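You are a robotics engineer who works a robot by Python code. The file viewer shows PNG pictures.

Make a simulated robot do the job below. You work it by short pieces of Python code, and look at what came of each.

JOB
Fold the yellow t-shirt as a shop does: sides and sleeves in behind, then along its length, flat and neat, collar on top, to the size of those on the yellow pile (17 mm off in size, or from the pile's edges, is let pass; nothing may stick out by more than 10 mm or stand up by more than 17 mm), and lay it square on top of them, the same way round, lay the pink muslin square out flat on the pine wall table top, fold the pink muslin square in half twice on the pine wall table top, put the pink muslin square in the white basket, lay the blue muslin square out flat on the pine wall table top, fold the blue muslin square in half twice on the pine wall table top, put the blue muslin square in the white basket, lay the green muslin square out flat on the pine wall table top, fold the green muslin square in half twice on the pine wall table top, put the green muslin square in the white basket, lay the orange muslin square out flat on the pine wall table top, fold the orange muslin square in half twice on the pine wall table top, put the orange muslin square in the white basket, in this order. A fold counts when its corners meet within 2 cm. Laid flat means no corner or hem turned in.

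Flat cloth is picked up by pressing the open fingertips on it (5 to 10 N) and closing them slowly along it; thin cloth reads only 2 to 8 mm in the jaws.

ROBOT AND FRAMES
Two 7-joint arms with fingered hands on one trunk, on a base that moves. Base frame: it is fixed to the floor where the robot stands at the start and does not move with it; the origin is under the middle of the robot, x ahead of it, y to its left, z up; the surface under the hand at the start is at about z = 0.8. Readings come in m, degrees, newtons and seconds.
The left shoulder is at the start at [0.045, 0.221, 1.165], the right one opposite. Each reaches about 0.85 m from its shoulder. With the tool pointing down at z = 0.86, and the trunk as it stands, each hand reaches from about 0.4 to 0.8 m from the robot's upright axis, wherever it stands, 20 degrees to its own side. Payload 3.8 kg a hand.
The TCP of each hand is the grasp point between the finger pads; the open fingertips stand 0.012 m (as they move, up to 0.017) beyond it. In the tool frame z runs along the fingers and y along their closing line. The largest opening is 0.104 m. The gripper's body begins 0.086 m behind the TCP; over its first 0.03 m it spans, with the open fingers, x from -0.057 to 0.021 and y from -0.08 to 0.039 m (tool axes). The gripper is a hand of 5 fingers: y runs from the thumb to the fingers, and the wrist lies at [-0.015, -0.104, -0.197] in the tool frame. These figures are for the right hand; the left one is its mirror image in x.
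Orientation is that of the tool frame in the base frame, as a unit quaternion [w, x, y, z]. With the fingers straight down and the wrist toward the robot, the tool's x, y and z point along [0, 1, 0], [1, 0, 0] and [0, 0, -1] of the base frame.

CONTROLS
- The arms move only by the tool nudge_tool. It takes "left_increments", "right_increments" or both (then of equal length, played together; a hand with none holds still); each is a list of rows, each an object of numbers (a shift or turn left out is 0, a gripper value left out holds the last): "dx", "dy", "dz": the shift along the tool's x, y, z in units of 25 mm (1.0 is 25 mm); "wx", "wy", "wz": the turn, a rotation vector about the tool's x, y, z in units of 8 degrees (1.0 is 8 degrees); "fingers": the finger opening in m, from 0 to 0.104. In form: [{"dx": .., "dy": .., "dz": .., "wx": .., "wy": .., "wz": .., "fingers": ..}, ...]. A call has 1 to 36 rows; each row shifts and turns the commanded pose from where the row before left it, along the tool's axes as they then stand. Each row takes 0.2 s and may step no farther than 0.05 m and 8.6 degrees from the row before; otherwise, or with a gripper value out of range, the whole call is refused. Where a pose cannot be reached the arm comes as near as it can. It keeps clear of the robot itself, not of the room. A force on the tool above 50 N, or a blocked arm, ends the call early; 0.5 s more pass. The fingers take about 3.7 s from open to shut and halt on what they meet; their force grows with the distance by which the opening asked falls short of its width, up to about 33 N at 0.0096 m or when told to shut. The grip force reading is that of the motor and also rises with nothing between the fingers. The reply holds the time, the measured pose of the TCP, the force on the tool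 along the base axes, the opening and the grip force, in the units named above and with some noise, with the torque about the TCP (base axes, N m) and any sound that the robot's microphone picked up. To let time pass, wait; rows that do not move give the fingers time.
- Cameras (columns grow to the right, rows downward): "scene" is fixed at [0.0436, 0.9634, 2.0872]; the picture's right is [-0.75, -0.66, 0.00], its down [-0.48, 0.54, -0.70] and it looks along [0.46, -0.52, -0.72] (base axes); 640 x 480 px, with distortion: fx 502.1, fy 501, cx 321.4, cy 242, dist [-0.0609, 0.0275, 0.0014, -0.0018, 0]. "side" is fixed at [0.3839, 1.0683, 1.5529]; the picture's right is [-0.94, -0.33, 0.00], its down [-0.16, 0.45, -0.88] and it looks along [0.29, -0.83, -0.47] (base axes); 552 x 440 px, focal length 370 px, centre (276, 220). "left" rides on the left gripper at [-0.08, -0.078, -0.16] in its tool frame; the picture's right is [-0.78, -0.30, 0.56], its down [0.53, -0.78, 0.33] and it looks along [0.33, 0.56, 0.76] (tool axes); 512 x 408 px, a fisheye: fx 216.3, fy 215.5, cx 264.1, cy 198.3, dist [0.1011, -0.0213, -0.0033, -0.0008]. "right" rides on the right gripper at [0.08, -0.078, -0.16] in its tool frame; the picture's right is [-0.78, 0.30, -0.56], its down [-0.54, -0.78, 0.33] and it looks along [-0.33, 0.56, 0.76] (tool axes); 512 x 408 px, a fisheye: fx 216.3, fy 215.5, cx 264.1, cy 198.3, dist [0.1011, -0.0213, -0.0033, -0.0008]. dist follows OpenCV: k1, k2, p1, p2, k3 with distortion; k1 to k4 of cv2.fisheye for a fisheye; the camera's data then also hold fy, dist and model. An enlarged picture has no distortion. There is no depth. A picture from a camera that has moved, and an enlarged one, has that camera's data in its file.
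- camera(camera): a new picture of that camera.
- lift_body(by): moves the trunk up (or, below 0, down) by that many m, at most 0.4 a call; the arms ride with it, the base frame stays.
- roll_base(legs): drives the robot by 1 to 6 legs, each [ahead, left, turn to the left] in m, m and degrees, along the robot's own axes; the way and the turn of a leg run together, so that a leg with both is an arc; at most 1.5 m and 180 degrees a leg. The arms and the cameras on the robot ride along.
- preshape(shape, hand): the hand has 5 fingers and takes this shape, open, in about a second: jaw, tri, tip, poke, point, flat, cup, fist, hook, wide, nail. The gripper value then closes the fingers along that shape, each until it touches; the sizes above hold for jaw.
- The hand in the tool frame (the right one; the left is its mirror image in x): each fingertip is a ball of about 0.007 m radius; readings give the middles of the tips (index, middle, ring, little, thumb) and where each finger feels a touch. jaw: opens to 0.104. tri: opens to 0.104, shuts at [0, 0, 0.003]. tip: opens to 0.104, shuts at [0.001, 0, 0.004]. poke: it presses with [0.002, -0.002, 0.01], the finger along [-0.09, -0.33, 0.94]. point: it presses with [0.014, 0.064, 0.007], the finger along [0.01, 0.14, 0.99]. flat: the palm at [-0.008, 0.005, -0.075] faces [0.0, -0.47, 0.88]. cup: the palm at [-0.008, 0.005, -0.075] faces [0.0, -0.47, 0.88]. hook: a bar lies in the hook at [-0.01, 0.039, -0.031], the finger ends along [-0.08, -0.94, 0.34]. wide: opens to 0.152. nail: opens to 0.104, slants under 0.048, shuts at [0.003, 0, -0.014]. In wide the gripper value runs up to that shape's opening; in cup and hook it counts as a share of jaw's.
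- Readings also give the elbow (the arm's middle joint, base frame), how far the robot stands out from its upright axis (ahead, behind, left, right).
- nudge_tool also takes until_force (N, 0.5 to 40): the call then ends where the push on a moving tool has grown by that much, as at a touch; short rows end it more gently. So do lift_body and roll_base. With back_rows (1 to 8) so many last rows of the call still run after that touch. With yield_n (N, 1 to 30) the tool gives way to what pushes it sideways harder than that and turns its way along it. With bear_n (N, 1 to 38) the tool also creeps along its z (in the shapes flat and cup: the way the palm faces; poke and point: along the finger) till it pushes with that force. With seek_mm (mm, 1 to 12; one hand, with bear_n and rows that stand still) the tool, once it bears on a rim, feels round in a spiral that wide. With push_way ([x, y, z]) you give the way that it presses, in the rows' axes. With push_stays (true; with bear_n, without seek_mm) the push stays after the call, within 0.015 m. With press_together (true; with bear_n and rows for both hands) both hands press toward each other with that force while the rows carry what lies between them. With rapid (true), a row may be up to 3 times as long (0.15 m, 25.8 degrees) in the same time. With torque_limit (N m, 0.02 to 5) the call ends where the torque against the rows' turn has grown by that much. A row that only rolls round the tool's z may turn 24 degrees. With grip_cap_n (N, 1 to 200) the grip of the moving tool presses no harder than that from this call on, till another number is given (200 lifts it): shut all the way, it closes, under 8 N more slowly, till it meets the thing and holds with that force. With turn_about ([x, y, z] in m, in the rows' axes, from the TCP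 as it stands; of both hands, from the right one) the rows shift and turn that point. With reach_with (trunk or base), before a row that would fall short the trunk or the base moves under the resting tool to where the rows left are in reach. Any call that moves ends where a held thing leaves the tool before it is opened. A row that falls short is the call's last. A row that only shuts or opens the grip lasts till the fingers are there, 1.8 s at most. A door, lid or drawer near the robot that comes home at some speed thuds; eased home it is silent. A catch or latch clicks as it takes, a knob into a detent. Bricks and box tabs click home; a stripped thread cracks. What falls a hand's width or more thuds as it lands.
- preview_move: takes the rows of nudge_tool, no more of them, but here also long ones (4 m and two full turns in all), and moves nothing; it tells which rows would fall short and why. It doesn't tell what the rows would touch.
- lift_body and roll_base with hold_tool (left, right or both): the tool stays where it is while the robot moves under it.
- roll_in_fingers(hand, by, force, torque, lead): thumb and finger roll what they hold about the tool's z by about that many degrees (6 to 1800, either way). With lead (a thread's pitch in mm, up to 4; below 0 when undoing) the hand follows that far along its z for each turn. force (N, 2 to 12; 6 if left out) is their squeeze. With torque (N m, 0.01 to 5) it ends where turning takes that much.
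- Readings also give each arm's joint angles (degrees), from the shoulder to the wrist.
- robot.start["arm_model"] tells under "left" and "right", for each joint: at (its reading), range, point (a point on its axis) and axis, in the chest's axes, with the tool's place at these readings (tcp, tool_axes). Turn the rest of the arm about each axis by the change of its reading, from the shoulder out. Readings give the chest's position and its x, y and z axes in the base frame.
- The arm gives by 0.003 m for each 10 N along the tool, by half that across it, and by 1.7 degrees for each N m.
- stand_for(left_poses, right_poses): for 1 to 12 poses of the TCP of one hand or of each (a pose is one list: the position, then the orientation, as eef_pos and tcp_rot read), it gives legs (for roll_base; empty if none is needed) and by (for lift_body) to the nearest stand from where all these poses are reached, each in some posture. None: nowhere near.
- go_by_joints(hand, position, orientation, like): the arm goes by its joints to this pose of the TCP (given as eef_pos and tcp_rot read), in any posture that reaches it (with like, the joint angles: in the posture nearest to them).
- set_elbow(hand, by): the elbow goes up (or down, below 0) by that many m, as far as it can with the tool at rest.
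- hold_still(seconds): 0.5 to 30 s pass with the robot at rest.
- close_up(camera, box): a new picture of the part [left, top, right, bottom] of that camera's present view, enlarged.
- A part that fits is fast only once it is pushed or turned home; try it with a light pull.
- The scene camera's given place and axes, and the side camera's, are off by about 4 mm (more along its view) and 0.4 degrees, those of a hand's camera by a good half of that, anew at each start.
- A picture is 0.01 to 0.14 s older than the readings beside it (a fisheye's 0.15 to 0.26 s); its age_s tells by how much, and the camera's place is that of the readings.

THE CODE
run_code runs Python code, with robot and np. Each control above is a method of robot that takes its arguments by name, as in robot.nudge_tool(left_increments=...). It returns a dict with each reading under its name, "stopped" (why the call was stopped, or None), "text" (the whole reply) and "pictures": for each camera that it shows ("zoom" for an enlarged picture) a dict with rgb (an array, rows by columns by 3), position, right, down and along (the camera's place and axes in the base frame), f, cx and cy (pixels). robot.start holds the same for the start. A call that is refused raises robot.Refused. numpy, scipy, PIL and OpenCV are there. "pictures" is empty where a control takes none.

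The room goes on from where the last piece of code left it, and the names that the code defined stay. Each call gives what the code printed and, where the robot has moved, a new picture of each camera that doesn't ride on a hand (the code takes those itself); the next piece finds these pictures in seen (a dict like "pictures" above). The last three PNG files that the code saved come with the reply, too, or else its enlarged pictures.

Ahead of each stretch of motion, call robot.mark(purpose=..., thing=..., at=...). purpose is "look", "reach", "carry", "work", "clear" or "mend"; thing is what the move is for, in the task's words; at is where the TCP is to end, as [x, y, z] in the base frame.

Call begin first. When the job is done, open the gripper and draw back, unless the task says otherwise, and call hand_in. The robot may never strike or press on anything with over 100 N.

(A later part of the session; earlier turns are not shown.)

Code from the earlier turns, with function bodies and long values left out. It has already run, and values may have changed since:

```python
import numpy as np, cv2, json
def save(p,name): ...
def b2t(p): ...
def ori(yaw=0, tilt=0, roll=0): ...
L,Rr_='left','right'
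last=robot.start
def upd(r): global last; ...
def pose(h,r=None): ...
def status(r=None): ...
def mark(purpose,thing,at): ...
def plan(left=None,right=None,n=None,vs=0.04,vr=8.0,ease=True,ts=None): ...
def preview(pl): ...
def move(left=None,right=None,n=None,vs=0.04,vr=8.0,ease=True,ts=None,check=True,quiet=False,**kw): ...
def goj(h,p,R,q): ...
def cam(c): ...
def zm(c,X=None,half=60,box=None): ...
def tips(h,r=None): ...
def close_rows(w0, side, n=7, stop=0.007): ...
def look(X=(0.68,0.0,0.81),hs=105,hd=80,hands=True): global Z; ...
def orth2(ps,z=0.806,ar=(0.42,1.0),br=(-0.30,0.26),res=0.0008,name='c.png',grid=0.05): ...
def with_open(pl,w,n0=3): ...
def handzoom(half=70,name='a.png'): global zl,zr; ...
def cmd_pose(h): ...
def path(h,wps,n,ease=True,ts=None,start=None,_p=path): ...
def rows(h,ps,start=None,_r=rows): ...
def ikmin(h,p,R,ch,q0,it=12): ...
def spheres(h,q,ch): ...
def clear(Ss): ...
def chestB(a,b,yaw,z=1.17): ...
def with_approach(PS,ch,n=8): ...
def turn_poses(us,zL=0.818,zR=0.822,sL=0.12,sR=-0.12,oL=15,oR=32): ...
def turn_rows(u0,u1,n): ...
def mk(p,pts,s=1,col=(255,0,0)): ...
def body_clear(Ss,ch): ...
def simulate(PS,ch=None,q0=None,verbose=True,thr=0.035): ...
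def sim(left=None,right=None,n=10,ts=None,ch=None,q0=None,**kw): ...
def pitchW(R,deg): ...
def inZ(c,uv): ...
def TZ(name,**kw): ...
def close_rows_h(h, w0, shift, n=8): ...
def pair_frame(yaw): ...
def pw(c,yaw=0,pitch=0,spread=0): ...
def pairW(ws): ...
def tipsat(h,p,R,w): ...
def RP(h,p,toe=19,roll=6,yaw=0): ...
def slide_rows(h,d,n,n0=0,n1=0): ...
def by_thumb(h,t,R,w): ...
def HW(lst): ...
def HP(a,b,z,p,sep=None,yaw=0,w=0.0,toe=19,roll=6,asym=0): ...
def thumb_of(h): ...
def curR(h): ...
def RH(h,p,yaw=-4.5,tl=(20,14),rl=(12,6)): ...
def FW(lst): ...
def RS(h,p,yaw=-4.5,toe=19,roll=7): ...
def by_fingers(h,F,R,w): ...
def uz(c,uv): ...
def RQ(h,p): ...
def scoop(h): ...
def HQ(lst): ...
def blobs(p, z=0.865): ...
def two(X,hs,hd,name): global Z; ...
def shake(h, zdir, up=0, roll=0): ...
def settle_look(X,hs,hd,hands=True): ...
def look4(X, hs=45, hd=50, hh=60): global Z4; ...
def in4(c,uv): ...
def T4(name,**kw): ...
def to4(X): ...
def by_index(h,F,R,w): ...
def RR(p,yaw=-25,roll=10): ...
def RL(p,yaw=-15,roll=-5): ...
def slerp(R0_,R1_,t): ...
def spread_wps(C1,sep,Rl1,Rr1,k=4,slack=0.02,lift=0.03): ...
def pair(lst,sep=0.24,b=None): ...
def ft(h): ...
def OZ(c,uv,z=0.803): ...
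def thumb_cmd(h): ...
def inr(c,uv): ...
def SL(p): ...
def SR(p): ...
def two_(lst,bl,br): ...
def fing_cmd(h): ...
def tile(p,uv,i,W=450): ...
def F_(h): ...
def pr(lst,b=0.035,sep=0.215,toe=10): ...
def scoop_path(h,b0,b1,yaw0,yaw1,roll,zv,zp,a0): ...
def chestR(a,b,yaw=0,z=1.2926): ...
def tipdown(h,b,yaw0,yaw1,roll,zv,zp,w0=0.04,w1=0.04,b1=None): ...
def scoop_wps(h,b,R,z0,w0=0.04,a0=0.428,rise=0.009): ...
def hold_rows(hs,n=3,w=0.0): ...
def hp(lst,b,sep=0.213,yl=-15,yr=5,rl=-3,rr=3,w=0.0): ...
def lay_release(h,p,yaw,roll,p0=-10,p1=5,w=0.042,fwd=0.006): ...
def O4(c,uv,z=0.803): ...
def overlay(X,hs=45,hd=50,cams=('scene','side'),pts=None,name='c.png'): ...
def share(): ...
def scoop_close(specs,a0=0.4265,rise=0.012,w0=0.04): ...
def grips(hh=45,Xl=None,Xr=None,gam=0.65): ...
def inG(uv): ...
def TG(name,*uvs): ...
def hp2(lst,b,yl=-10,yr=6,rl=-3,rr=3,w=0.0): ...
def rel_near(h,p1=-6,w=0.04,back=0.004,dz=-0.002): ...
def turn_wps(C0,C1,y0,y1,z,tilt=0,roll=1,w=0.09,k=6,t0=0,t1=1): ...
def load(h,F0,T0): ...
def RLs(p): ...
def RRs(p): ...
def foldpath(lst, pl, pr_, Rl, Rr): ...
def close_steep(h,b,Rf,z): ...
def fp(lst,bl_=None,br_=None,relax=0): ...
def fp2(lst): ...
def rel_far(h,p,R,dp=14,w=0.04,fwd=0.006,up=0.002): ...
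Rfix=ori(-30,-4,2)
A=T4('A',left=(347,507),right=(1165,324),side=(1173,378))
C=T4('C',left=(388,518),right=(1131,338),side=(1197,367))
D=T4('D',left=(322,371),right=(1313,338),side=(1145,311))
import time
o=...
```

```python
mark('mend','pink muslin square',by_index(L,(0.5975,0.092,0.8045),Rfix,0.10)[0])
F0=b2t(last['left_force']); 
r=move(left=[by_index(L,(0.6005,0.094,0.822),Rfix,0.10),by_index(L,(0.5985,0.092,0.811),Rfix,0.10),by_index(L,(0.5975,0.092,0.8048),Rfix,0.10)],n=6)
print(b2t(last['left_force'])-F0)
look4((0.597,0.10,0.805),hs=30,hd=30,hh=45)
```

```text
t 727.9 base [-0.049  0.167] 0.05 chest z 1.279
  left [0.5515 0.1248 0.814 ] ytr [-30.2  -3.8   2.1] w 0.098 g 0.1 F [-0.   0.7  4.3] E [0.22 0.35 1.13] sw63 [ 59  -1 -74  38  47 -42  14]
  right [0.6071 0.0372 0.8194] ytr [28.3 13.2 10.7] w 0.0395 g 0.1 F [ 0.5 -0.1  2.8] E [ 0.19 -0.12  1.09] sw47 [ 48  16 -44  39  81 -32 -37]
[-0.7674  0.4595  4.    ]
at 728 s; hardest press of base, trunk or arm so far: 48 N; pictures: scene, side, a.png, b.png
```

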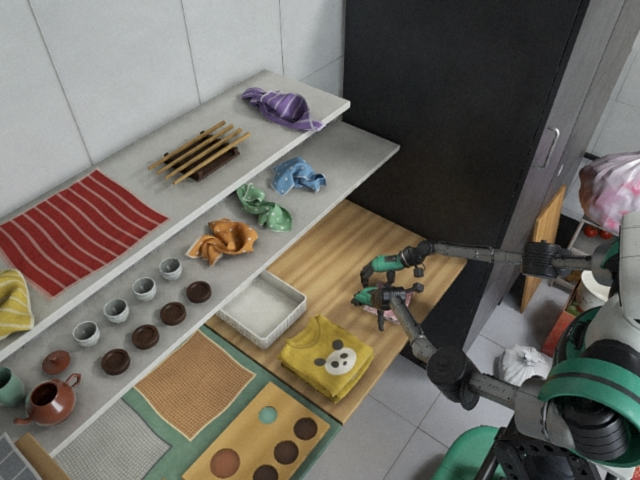

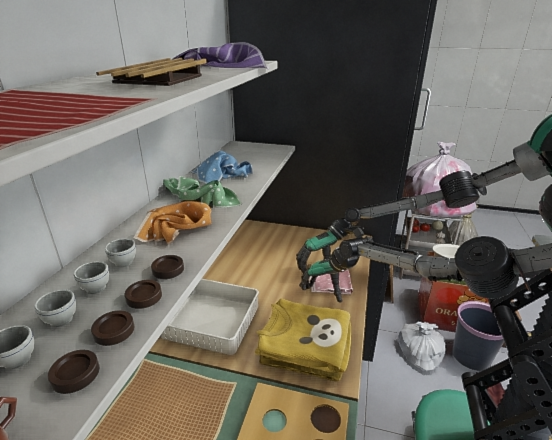

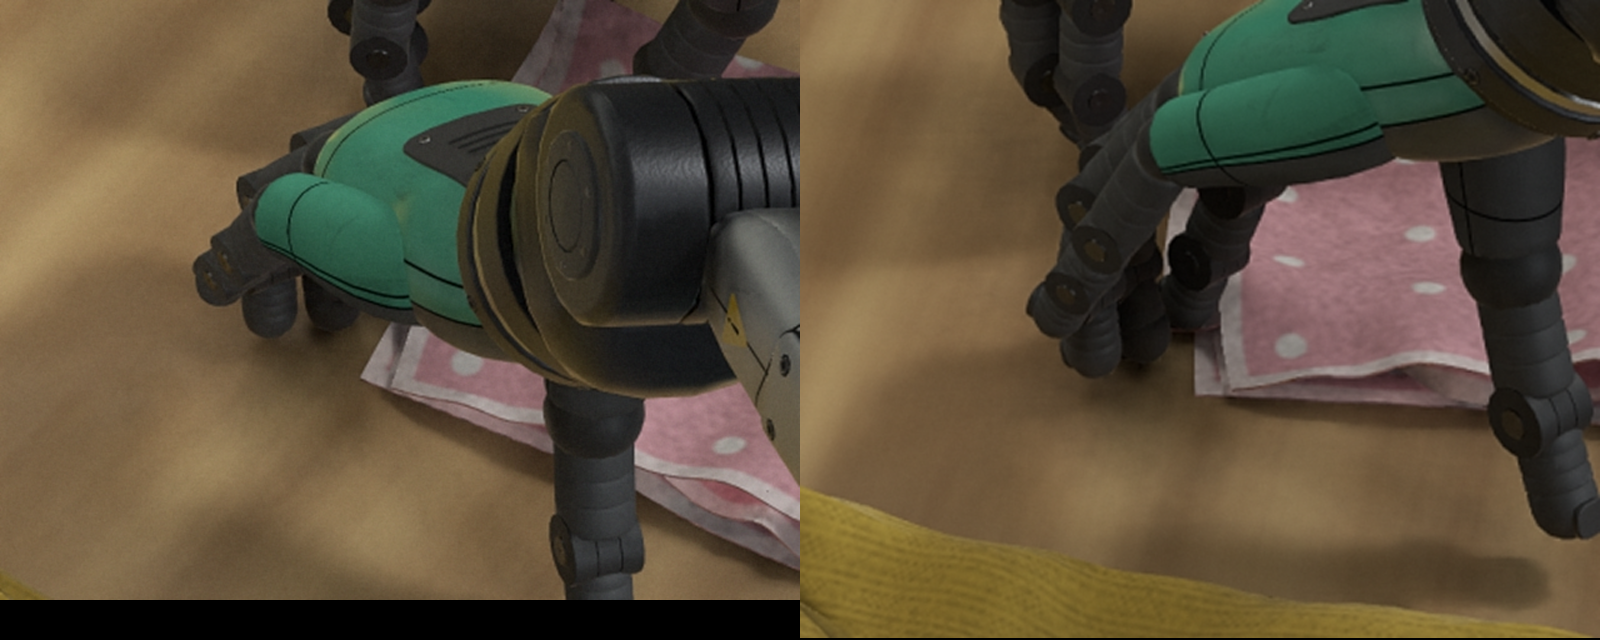

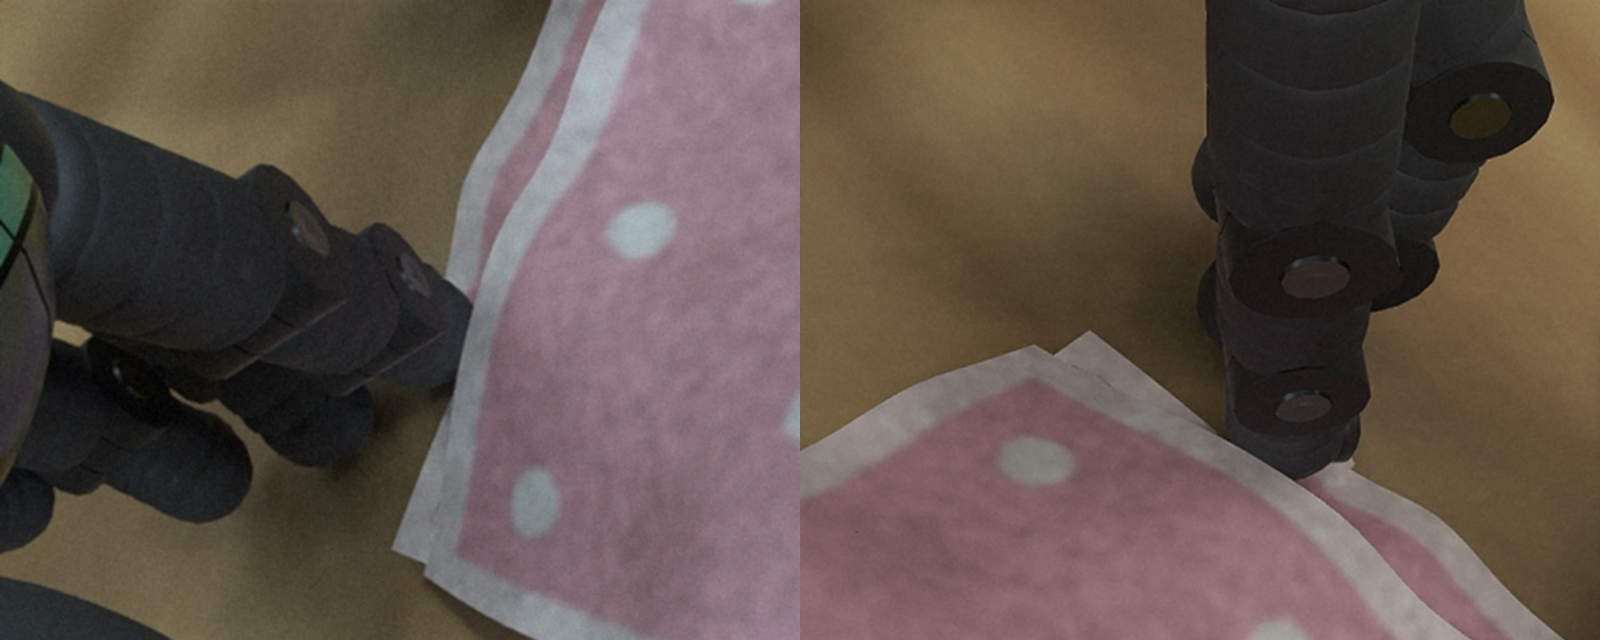

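```python
mark('mend','pink muslin square',by_index(L,(0.597,0.113,0.8052),Rfix,0.10)[0])
r=move(left=[by_index(L,(0.597,0.113,0.8052),Rfix,0.10)],n=7)
print(b2t(last['left_force'])-F0)
look4((0.597,0.10,0.805),hs=30,hd=30,hh=45)
```

```text
t 729.7 base [-0.049  0.167] 0.05 chest z 1.279
  left [0.5507 0.1461 0.8144] ytr [-30.1  -4.3   1.8] w 0.098 g 0.0 F [0.7 0.3 0.5] E [0.22 0.38 1.12] sw63 [ 58   3 -74  43  47 -43  14]
  right [0.6075 0.0371 0.8192] ytr [28.3 13.2 10.7] w 0.0403 g 0.0 F [ 0.2 -0.1  3.6] E [ 0.19 -0.12  1.09] sw47 [ 48  16 -44  39  81 -32 -37]
[0.0076 0.0997 0.2   ]
at 730 s; hardest press of base, trunk or arm so far: 48 N; pictures: scene, side, a.png, b.png
```

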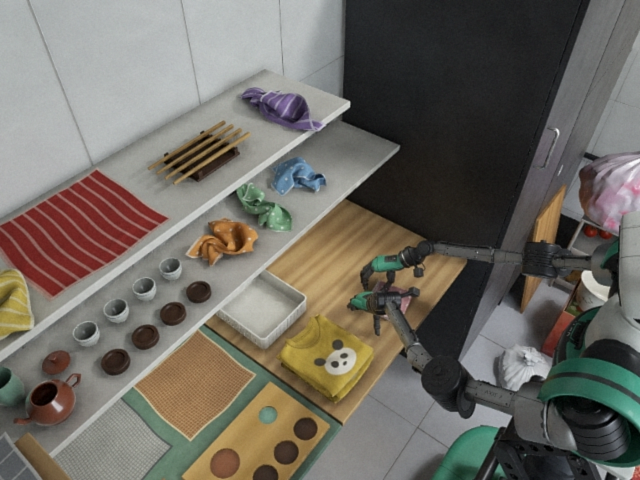

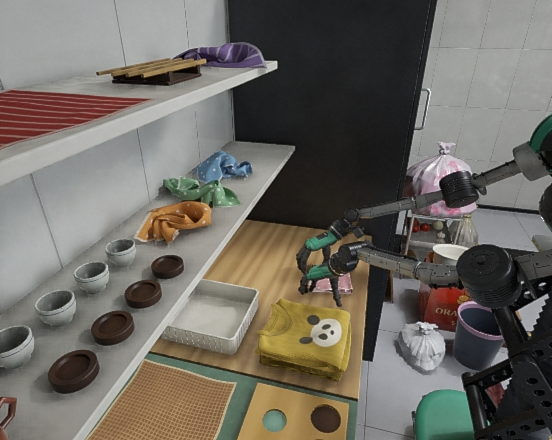

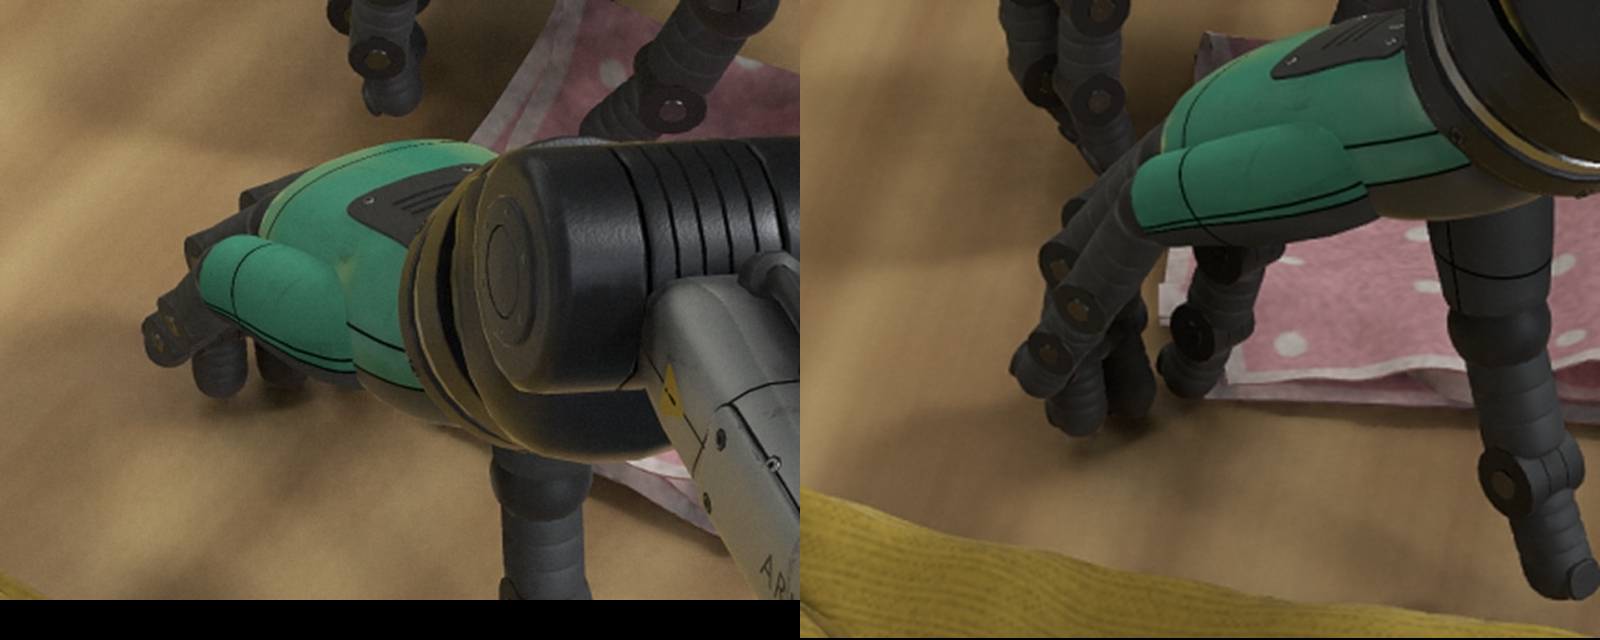

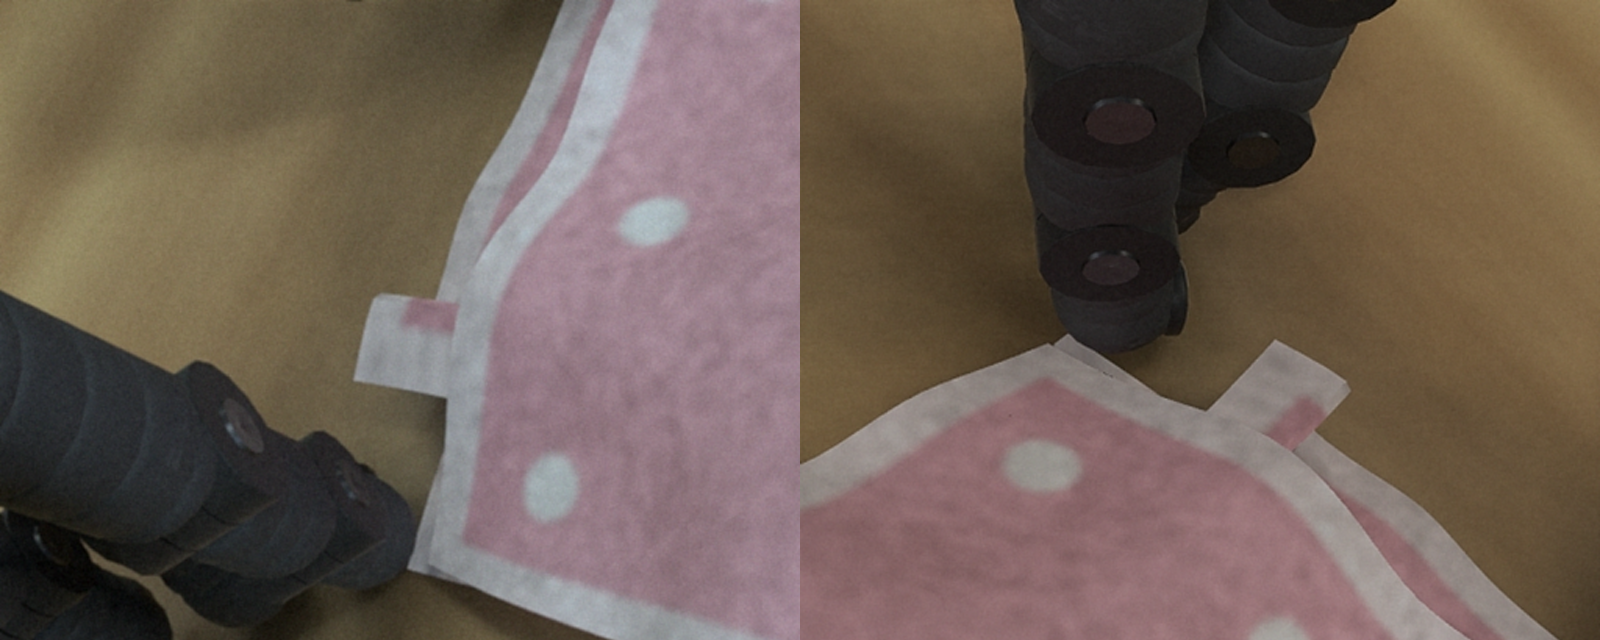

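```python
for k in last:
    if 'tip' in k or 'touch' in k: print(k,last[k])
for yaw in(-30,-42,-55):
    Rs=ori(yaw,-4,3)
    w=[by_index(L,(0.598,0.108,0.822),slerp(Rfix,Rs,0.2),0.10),by_index(L,(0.603,0.078,0.826),Rs,0.10),by_index(L,(0.602,0.068,0.812),Rs,0.10),by_index(L,(0.601,0.069,0.8052),Rs,0.10)]
    print(yaw,sim(left=w,n=10)[:3]); print(preview(plan(left=w,n=10))[:200])
```

```text
left_fingertips [[-0.006, 0.0517, 0.0054], [0.0112, 0.0568, 0.0044], [0.0277, 0.0574, 0.001], [0.0421, 0.0561, -0.0181], [-0.0008, -0.0575, 0.0018]]
right_fingertips [[0.0057, 0.0268, 0.0046], [-0.0113, 0.0266, 0.0046], [-0.0286, 0.0283, -0.0006], [-0.0434, 0.0292, -0.0122], [-0.0001, -0.0284, 0.0027]]
err {'left': 0.0002} arm-arm (-0.008, 'cam', 'cam', 9) {}
   left [ 60.  -9. -74.  27.  47. -39.  12.] sw61 E [0.22 0.31 1.14]
-30 ({'left': 0.0002}, (-0.008, 'cam', 'cam', 9), {('left', 'fridge'): (0.328, 'cam', 8), ('left', 'shelf'): (0.21, 'palm', 5), ('left', 'shelf2'): (0.412, 'wrist', 5), ('left', 'table'): (0.038, 'knuck', 9), ('left', 'basket'): (0.128, 'knuck', 0), ('left', 'pile'): (0.069, 'knuck', 0), ('left', 'wall'): (0.381, 'knuck', 5), ('left', 'body'): (0.092, 'elbow', 9), ('right', 'fridge'): (0.154, 'elbow', 0), ('right', 'shelf'): (0.205, 'palm', 0), ('right', 'shelf2'): (0.468, 'wrist', 0), ('right', 'table'): (0.042, 'knuck', 0), ('right', 'basket'): (0.208, 'knuck', 0), ('right', 'pile'): (0.217, 'cam', 0), ('right', 'wall'): (0.338, 'knuck', 0), ('right', 'body'): (0.14, 'elbow', 0)})
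every row is in reach
err {'left': 0.0016} arm-arm (0.016, 'cam', 'cam', 8) {}
   left [ 63. -15. -67.  11.  65. -36. -23.] sw152 E [0.22 0.29 1.16]
-42 ({'left': 0.0016}, (0.016, 'cam', 'cam', 8), {('left', 'fridge'): (0.359, 'cam', 8), ('left', 'shelf'): (0.204, 'palm', 6), ('left', 'shelf2'): (0.403, 'wrist', 6), ('left', 'table'): (0.039, 'knuck', 9), ('left', 'basket'): (0.127, 'knuck', 0), ('left', 'pile'): (0.069, 'knuck', 0), ('left', 'wall'): (0.371, 'knuck', 6), ('left', 'body'): (0.091, 'elbow', 9), ('right', 'fridge'): (0.154, 'elbow', 0), ('right', 'shelf'): (0.205, 'palm', 0), ('right', 'shelf2'): (0.468, 'wrist', 0), ('right', 'table'): (0.042, 'knuck', 0), ('right', 'basket'): (0.208, 'knuck', 0), ('right', 'pile'): (0.217, 'cam', 0), ('right', 'wall'): (0.338, 'knuck', 0), ('right', 'body'): (0.14, 'elbow', 0)})
every row is in reach
err {'left': 0.016} arm-arm (0.038, 'cam', 'cam', 0) {}
   left [ 63. -10. -65.  16.  73. -40. -42.] sw56 E [0.22 0.31 1.15]
-55 ({'left': 0.016}, (0.038, 'cam', 'cam', 0), {('left', 'fridge'): (0.379, 'palm', 9), ('left', 'shelf'): (0.19, 'wrist', 6), ('left', 'shelf2'): (0.393, 'wrist', 7), ('left', 'table'): (0.045, 'knuck', 9), ('left', 'basket'): (0.121, 'knuck', 4), ('left', 'pile'): (0.07, 'knuck', 0), ('left', 'wall'): (0.363, 'knuck', 6), ('left', 'body'): (0.098, 'elbow', 9), ('right', 'fridge'): (0.154, 'elbow', 0), ('right', 'shelf'): (0.205, 'palm', 0), ('right', 'shelf2'): (0.468, 'wrist', 0), ('right', 'table'): (0.042, 'knuck', 0), ('right', 'basket'): (0.208, 'knuck', 0), ('right', 'pile'): (0.217, 'cam', 0), ('right', 'wall'): (0.338, 'knuck', 0), ('right', 'body'): (0.14, 'elbow', 0)})
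left hand would fall short: row 7, 8, 9 (row 7: the arm is stretched; short by 0.005 m and 3.0 degrees; the last pose is in reach with the trunk moved by -0.15 m; with reach_with the robot looks for a
at 730 s; hardest press of base, trunk or arm so far: 48 N; pictures: scene, side
```

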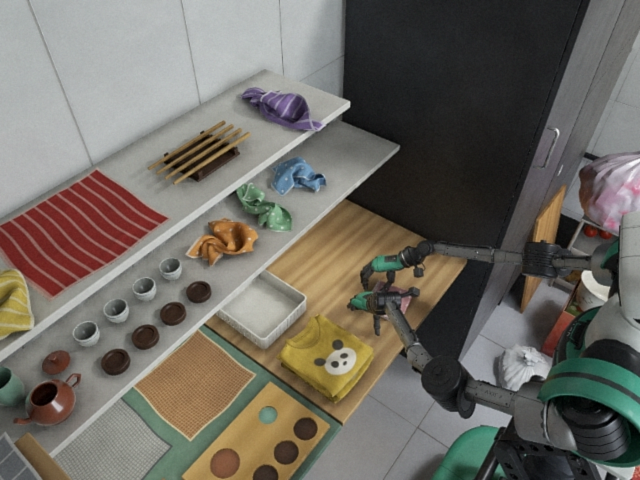

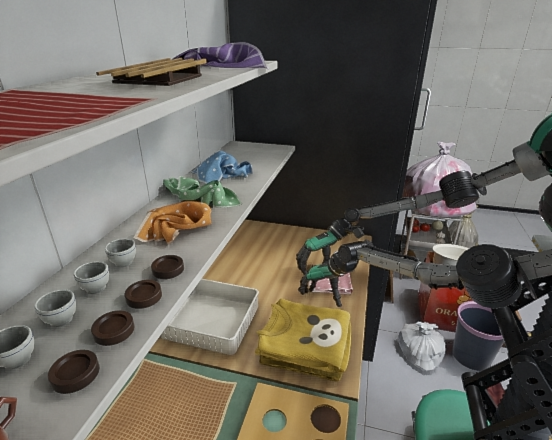

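```python
X=T4('idx',left=(360,533),right=(1113,300),side=(1186,370))
p,R=pose(L); print(p+R@np.array(last['left_fingertips'][0]), p+R@np.array(last['left_fingertips'][1]))
D=T4('D',left=(355,380),right=(1275,340)); D2=T4('D2',left=(374,297),right=(1350,386)); A=T4('A',left=(408,569),right=(1070,334)); C=T4('C',left=(428,567),right=(1052,345))
T4('band kink',left=(466,204),right=(1432,519)); T4('top hem kink',left=(470,275),right=(1285,450))
```

```text
idx [0.5961 0.1168 0.8046] [array([-8. ,  1.8]), array([6.6, 4.5]), array([4.2, 2.3])]
[0.5921 0.1155 0.805 ] [0.6051 0.1277 0.8061]
D [0.6015 0.1003 0.8125] [array([-5.6, -1.7]), array([-3.7,  4.9])]
D2 [0.6043 0.0906 0.8134] [array([-5. , -1.5]), array([-3.3,  4.5])]
A [0.5883 0.1168 0.8027] [array([-5.5, -1.6]), array([-3.8,  4.9])]
C [0.5841 0.1152 0.805 ] [array([-5.8, -1.6]), array([-4. ,  5.1])]
band kink [0.6071 0.0746 0.804 ] [array([-5. , -1.4]), array([-3.3,  4.5])]
top hem kink [0.5858 0.0846 0.8215] [array([-5.7, -1.6]), array([-3.8,  5.1])]
at 730 s; hardest press of base, trunk or arm so far: 48 N; pictures: none, as the robot has not moved
```

```python
Rs=ori(-39,-3.5,2.5)
w=[by_index(L,(0.602,0.113,0.822),slerp(Rfix,Rs,0.25),0.10),by_index(L,(0.604,0.090,0.831),slerp(Rfix,Rs,0.8),0.10),by_index(L,(0.604,0.070,0.822),Rs,0.10),by_index(L,(0.604,0.0695,0.8054),Rs,0.10)]
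print(sim(left=w,n=10)[1])
mark('mend','pink muslin square',w[-1][0])
F0=b2t(last['left_force'])
r=move(left=w,n=10); print(b2t(last['left_force'])-F0)
look4((0.597,0.09,0.805),hs=30,hd=30,hh=45)
```

```text
err {'left': 0.0008} arm-arm (0.011, 'cam', 'cam', 9) {}
   left [ 63. -15. -67.  11.  63. -35. -18.] sw147 E [0.22 0.29 1.15]
(0.011, 'cam', 'cam', 9)
t 732.1 base [-0.049  0.167] 0.05 chest z 1.279
  left [0.5633 0.1093 0.8146] ytr [-38.9  -3.3   2.6] w 0.098 g 0.0 F [-0.3  0.8  4.3] E [0.22 0.28 1.16] sw-114 [ 64 -16 -77   9  73 -34 -18]
  right [0.607  0.0373 0.8191] ytr [28.3 13.2 10.7] w 0.0403 g 0.1 F [-0.  -0.2  3.5] E [ 0.19 -0.12  1.1 ] sw47 [ 48  16 -44  38  81 -32 -38]
[-1.0665  0.4823  3.8   ]
at 732 s; hardest press of base, trunk or arm so far: 48 N; pictures: scene, side, a.png, b.png
```

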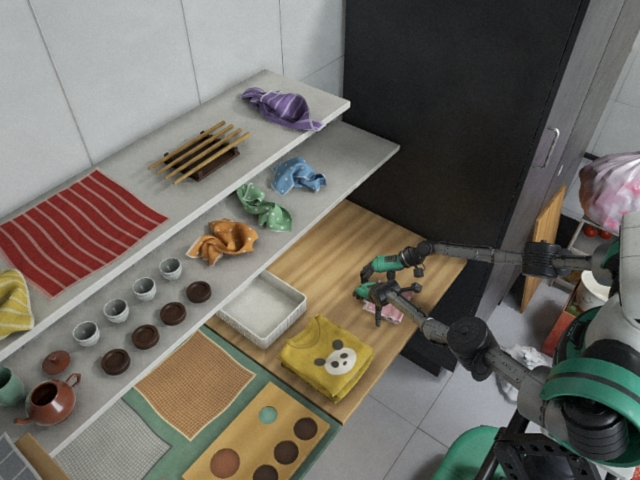

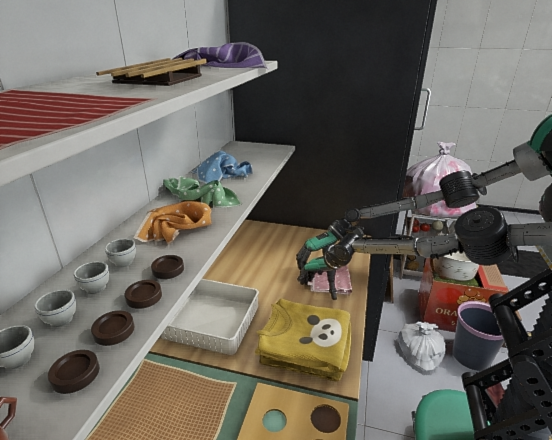

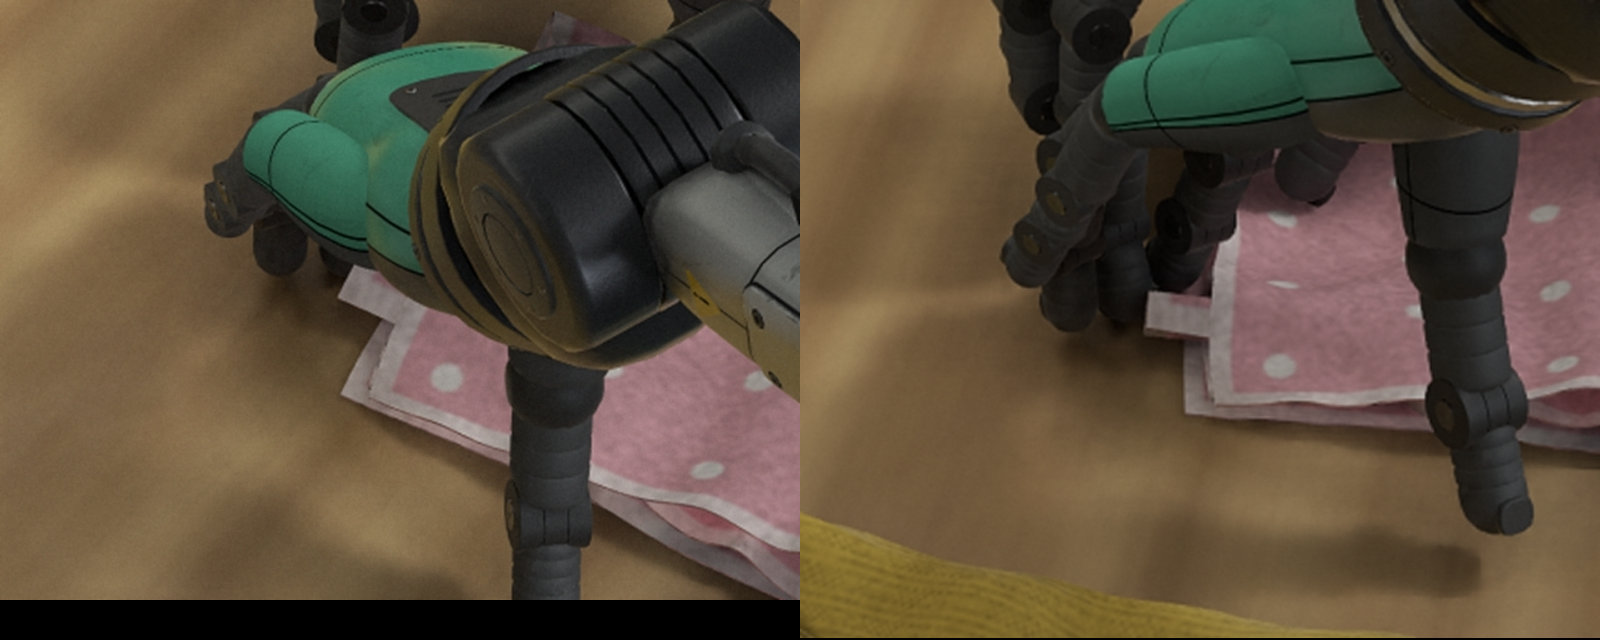

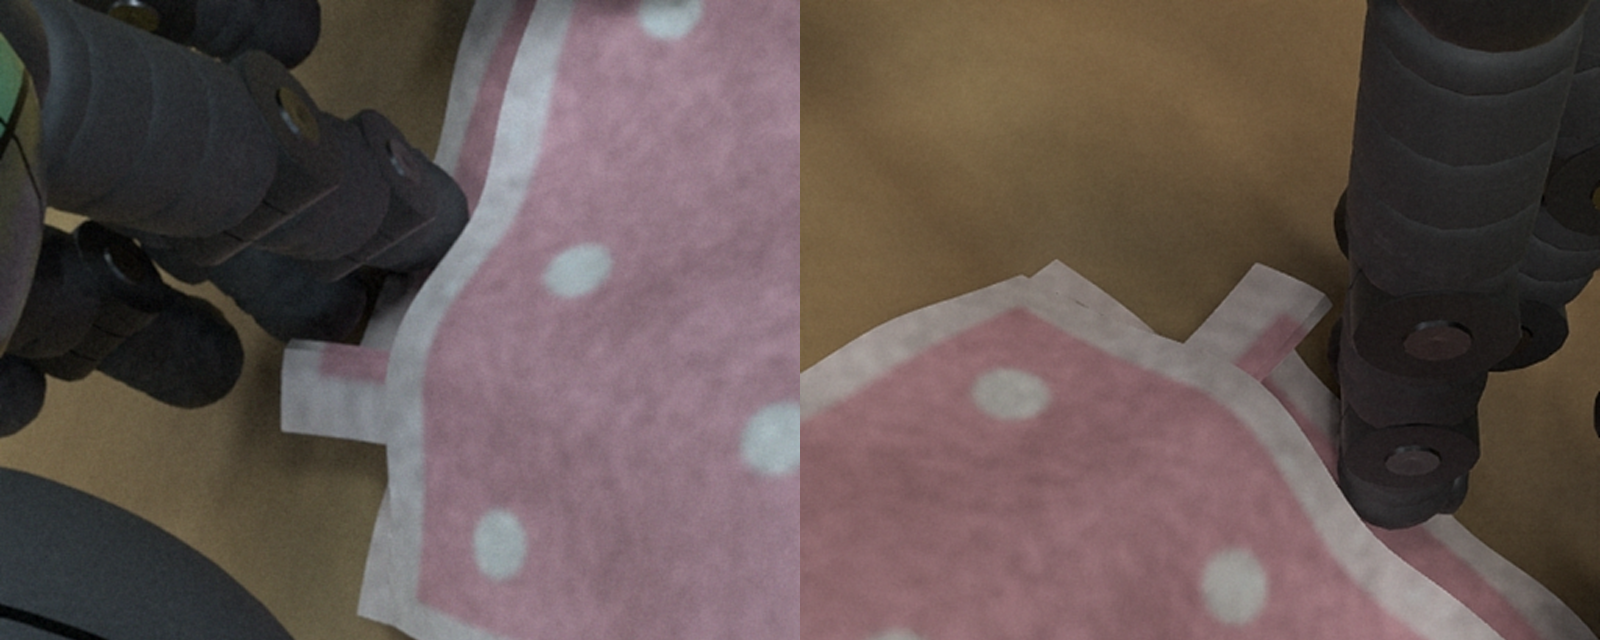

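```python
Rs2=ori(-36,-3.5,2.5)
w=[by_index(L,(0.602,0.078,0.8062),Rs,0.10),by_index(L,(0.600,0.090,0.8060),Rs,0.10),by_index(L,(0.599,0.101,0.8058),Rs2,0.10)]
mark('mend','pink muslin square',w[-1][0])
r=move(left=w,n=8); print(b2t(last['left_force'])-F0)
look4((0.597,0.10,0.805),hs=30,hd=30,hh=45)
```

```text
t 734.6 base [-0.049  0.167] 0.05 chest z 1.278
  left [0.5569 0.1397 0.8142] ytr [-36.   -3.8   2.6] w 0.0973 g 0.1 F [ 0.5 -0.2  0.9] E [0.23 0.36 1.14] sw74 [ 63   1 -83  37  62 -38   4]
  right [0.6074 0.0372 0.8192] ytr [28.3 13.2 10.7] w 0.0403 g 0.1 F [-0.  -0.4  3.8] E [ 0.19 -0.12  1.09] sw47 [ 48  16 -44  39  81 -32 -37]
[-0.2449 -0.5831  0.4   ]
at 735 s; hardest press of base, trunk or arm so far: 48 N; pictures: scene, side, a.png, b.png
```

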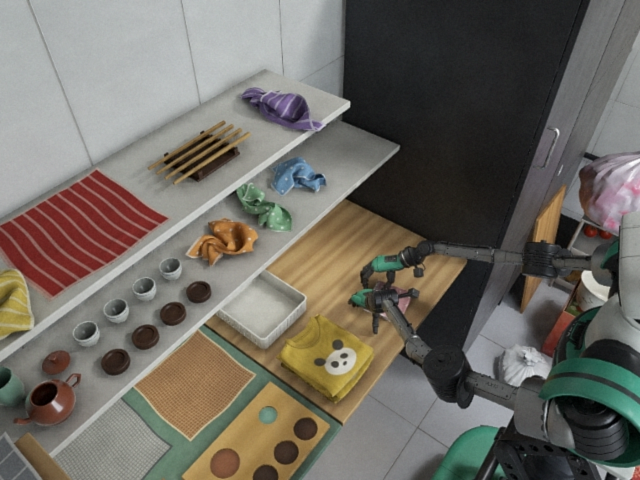

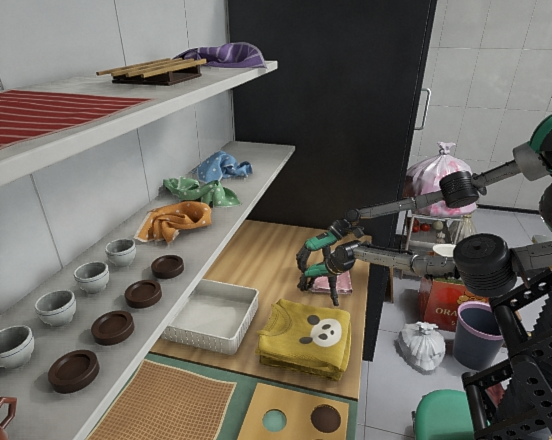

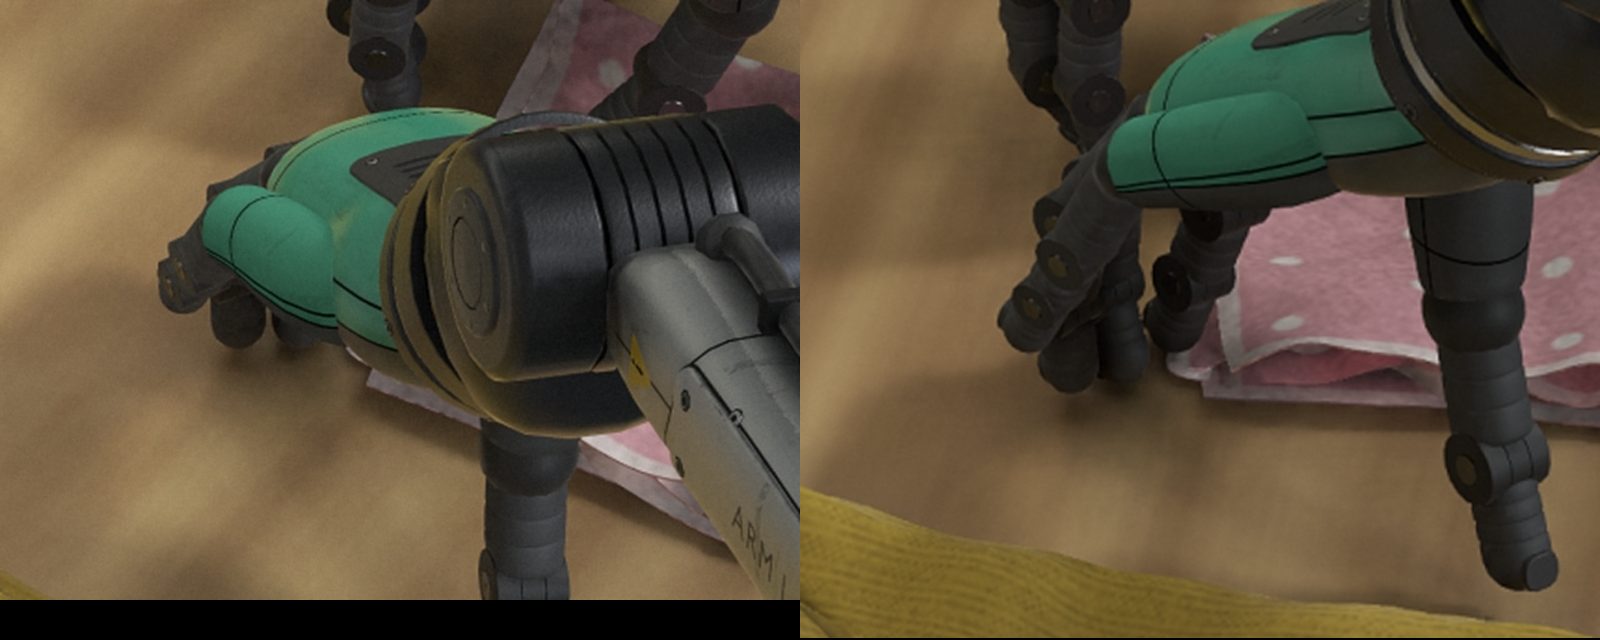

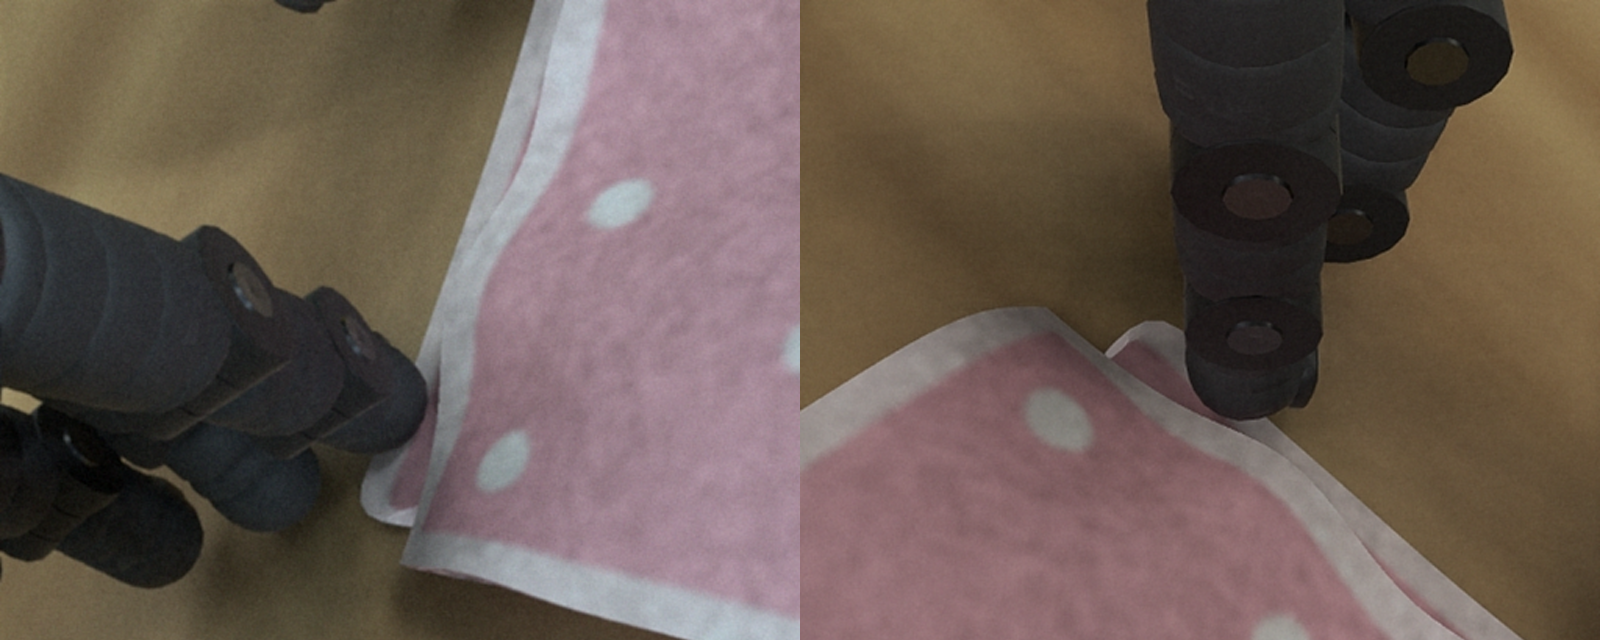

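```python
mark('mend','pink muslin square',by_index(L,(0.599,0.102,0.8046),Rs2,0.10)[0])
r=move(left=[by_index(L,(0.599,0.102,0.8046),Rs2,0.10)],n=2,quiet=True)
upd(robot.hold_still(seconds=1.5)); print(b2t(last['left_force'])-F0)
w=[by_index(L,(0.603,0.103,0.815),Rs2,0.10),by_index(L,(0.606,0.115,0.84),ori(-30,0,2),0.10)]
mark('clear','pink muslin square',w[-1][0])
r=move(left=w,n=5)
look4((0.585,0.10,0.805),hs=30,hd=30,hh=45)
```

```text
[-0.9971  0.0758  2.4   ]
t 738.2 base [-0.049  0.167] 0.05 chest z 1.279
  left [0.5599 0.1486 0.8439] ytr [-29.9  -0.2   2.1] w 0.0966 g 0.0 F [0.4 0.2 0.5] E [0.23 0.41 1.14] sw75 [ 64   9 -84  52  50 -40  23]
  right [0.6074 0.0373 0.8189] ytr [28.3 13.3 10.8] w 0.0409 g 0.1 F [-0.2  0.   2.9] E [ 0.19 -0.12  1.09] sw47 [ 48  16 -44  39  81 -32 -37]
at 738 s; hardest press of base, trunk or arm so far: 48 N; pictures: scene, side, a.png, b.png
```

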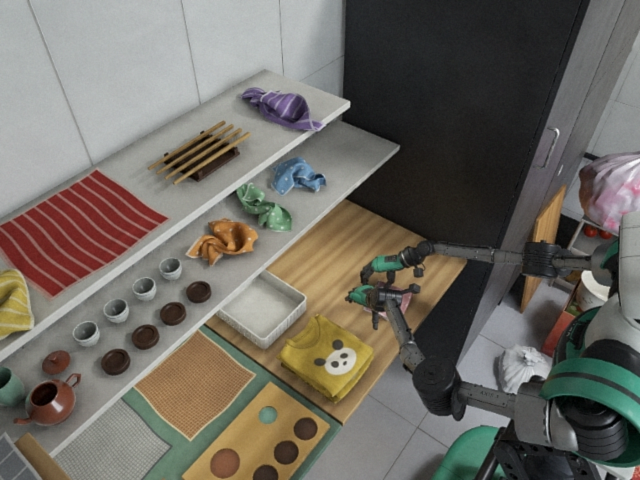

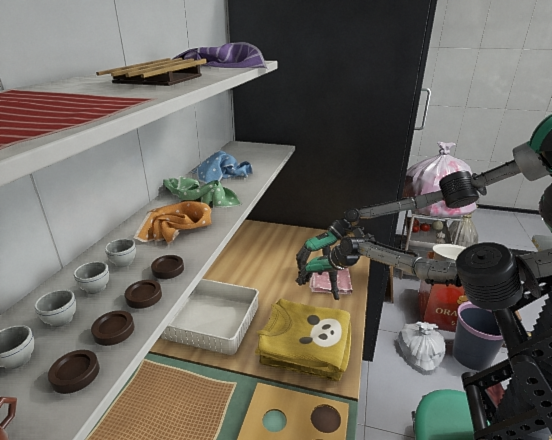

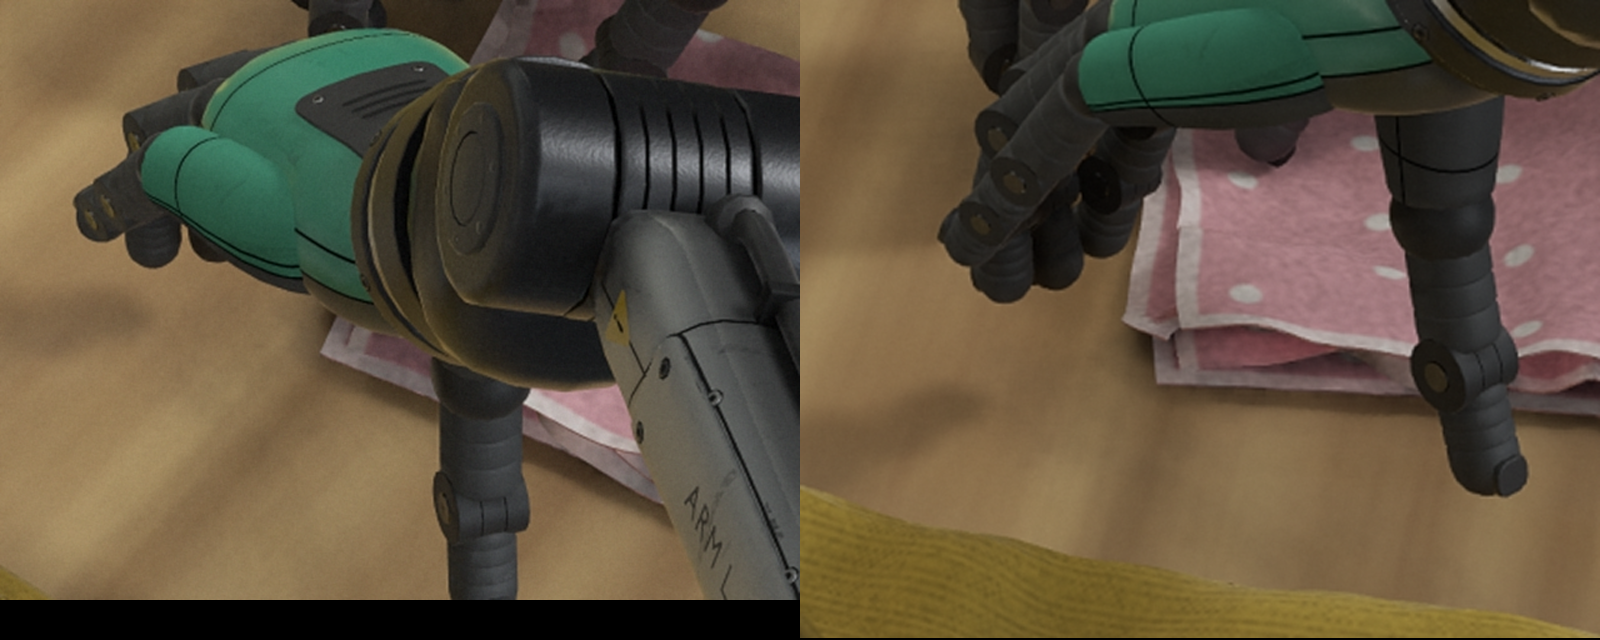

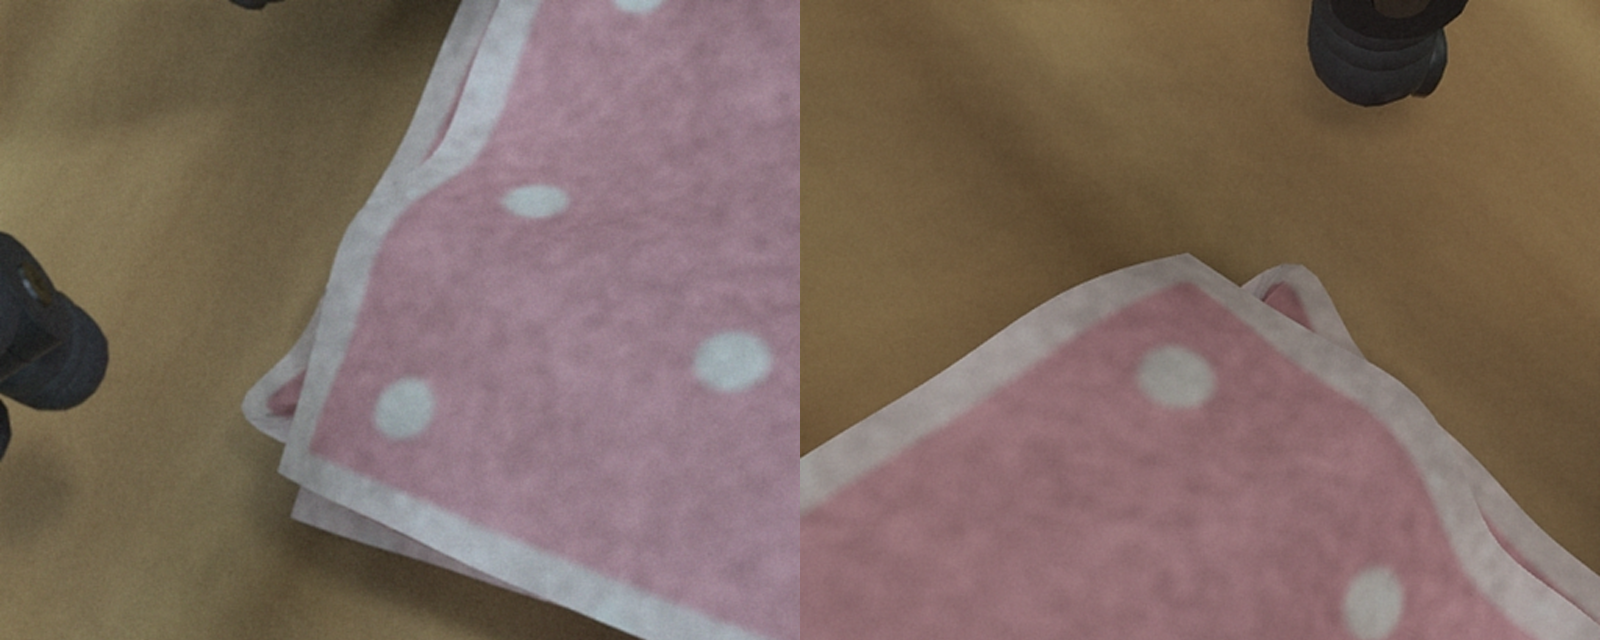

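```python
C=T4('C',left=(278,471),right=(1188,253),side=(1182,329))
Tp=T4('tip',left=(243,405),right=(1292,264),side=(1123,320))
A=T4('A',left=(291,518),side=(1156,383),scene=(320,352))
B=O4('side',(1177,367),0.804)
print(np.linalg.norm(C-A),np.linalg.norm(Tp-A),np.linalg.norm(Tp-C))
z=zm('side',(0.575,0.11,0.808),20); save(cv2.resize(z['rgb'],None,fx=2.4,fy=2.4,interpolation=cv2.INTER_CUBIC),'a.png')
z=zm('left',(0.595,0.11,0.81),22); save(cv2.resize(z['rgb'],None,fx=2,fy=2,interpolation=cv2.INTER_CUBIC),'b.png')
```

```text
C [0.5895 0.1144 0.8132] [array([0.2, 1. ]), array([ 2.6, -0.7]), array([1. , 0.4])]
tip [0.6035 0.1097 0.8086] [array([-1. ,  2.1]), array([ 7.7, -1.4]), array([3.2, 2. ])]
A [0.5947 0.1189 0.7995] [array([-1.6, -1.1]), array([-0.1,  0.5]), array([1.5, 1.1])]
side (1177, 367) [0.59   0.1171 0.804 ]
0.015331109257487893 0.015751100819601266 0.015506645365183275
at 738 s; hardest press of base, trunk or arm so far: 48 N; pictures: a.png, b.png
```

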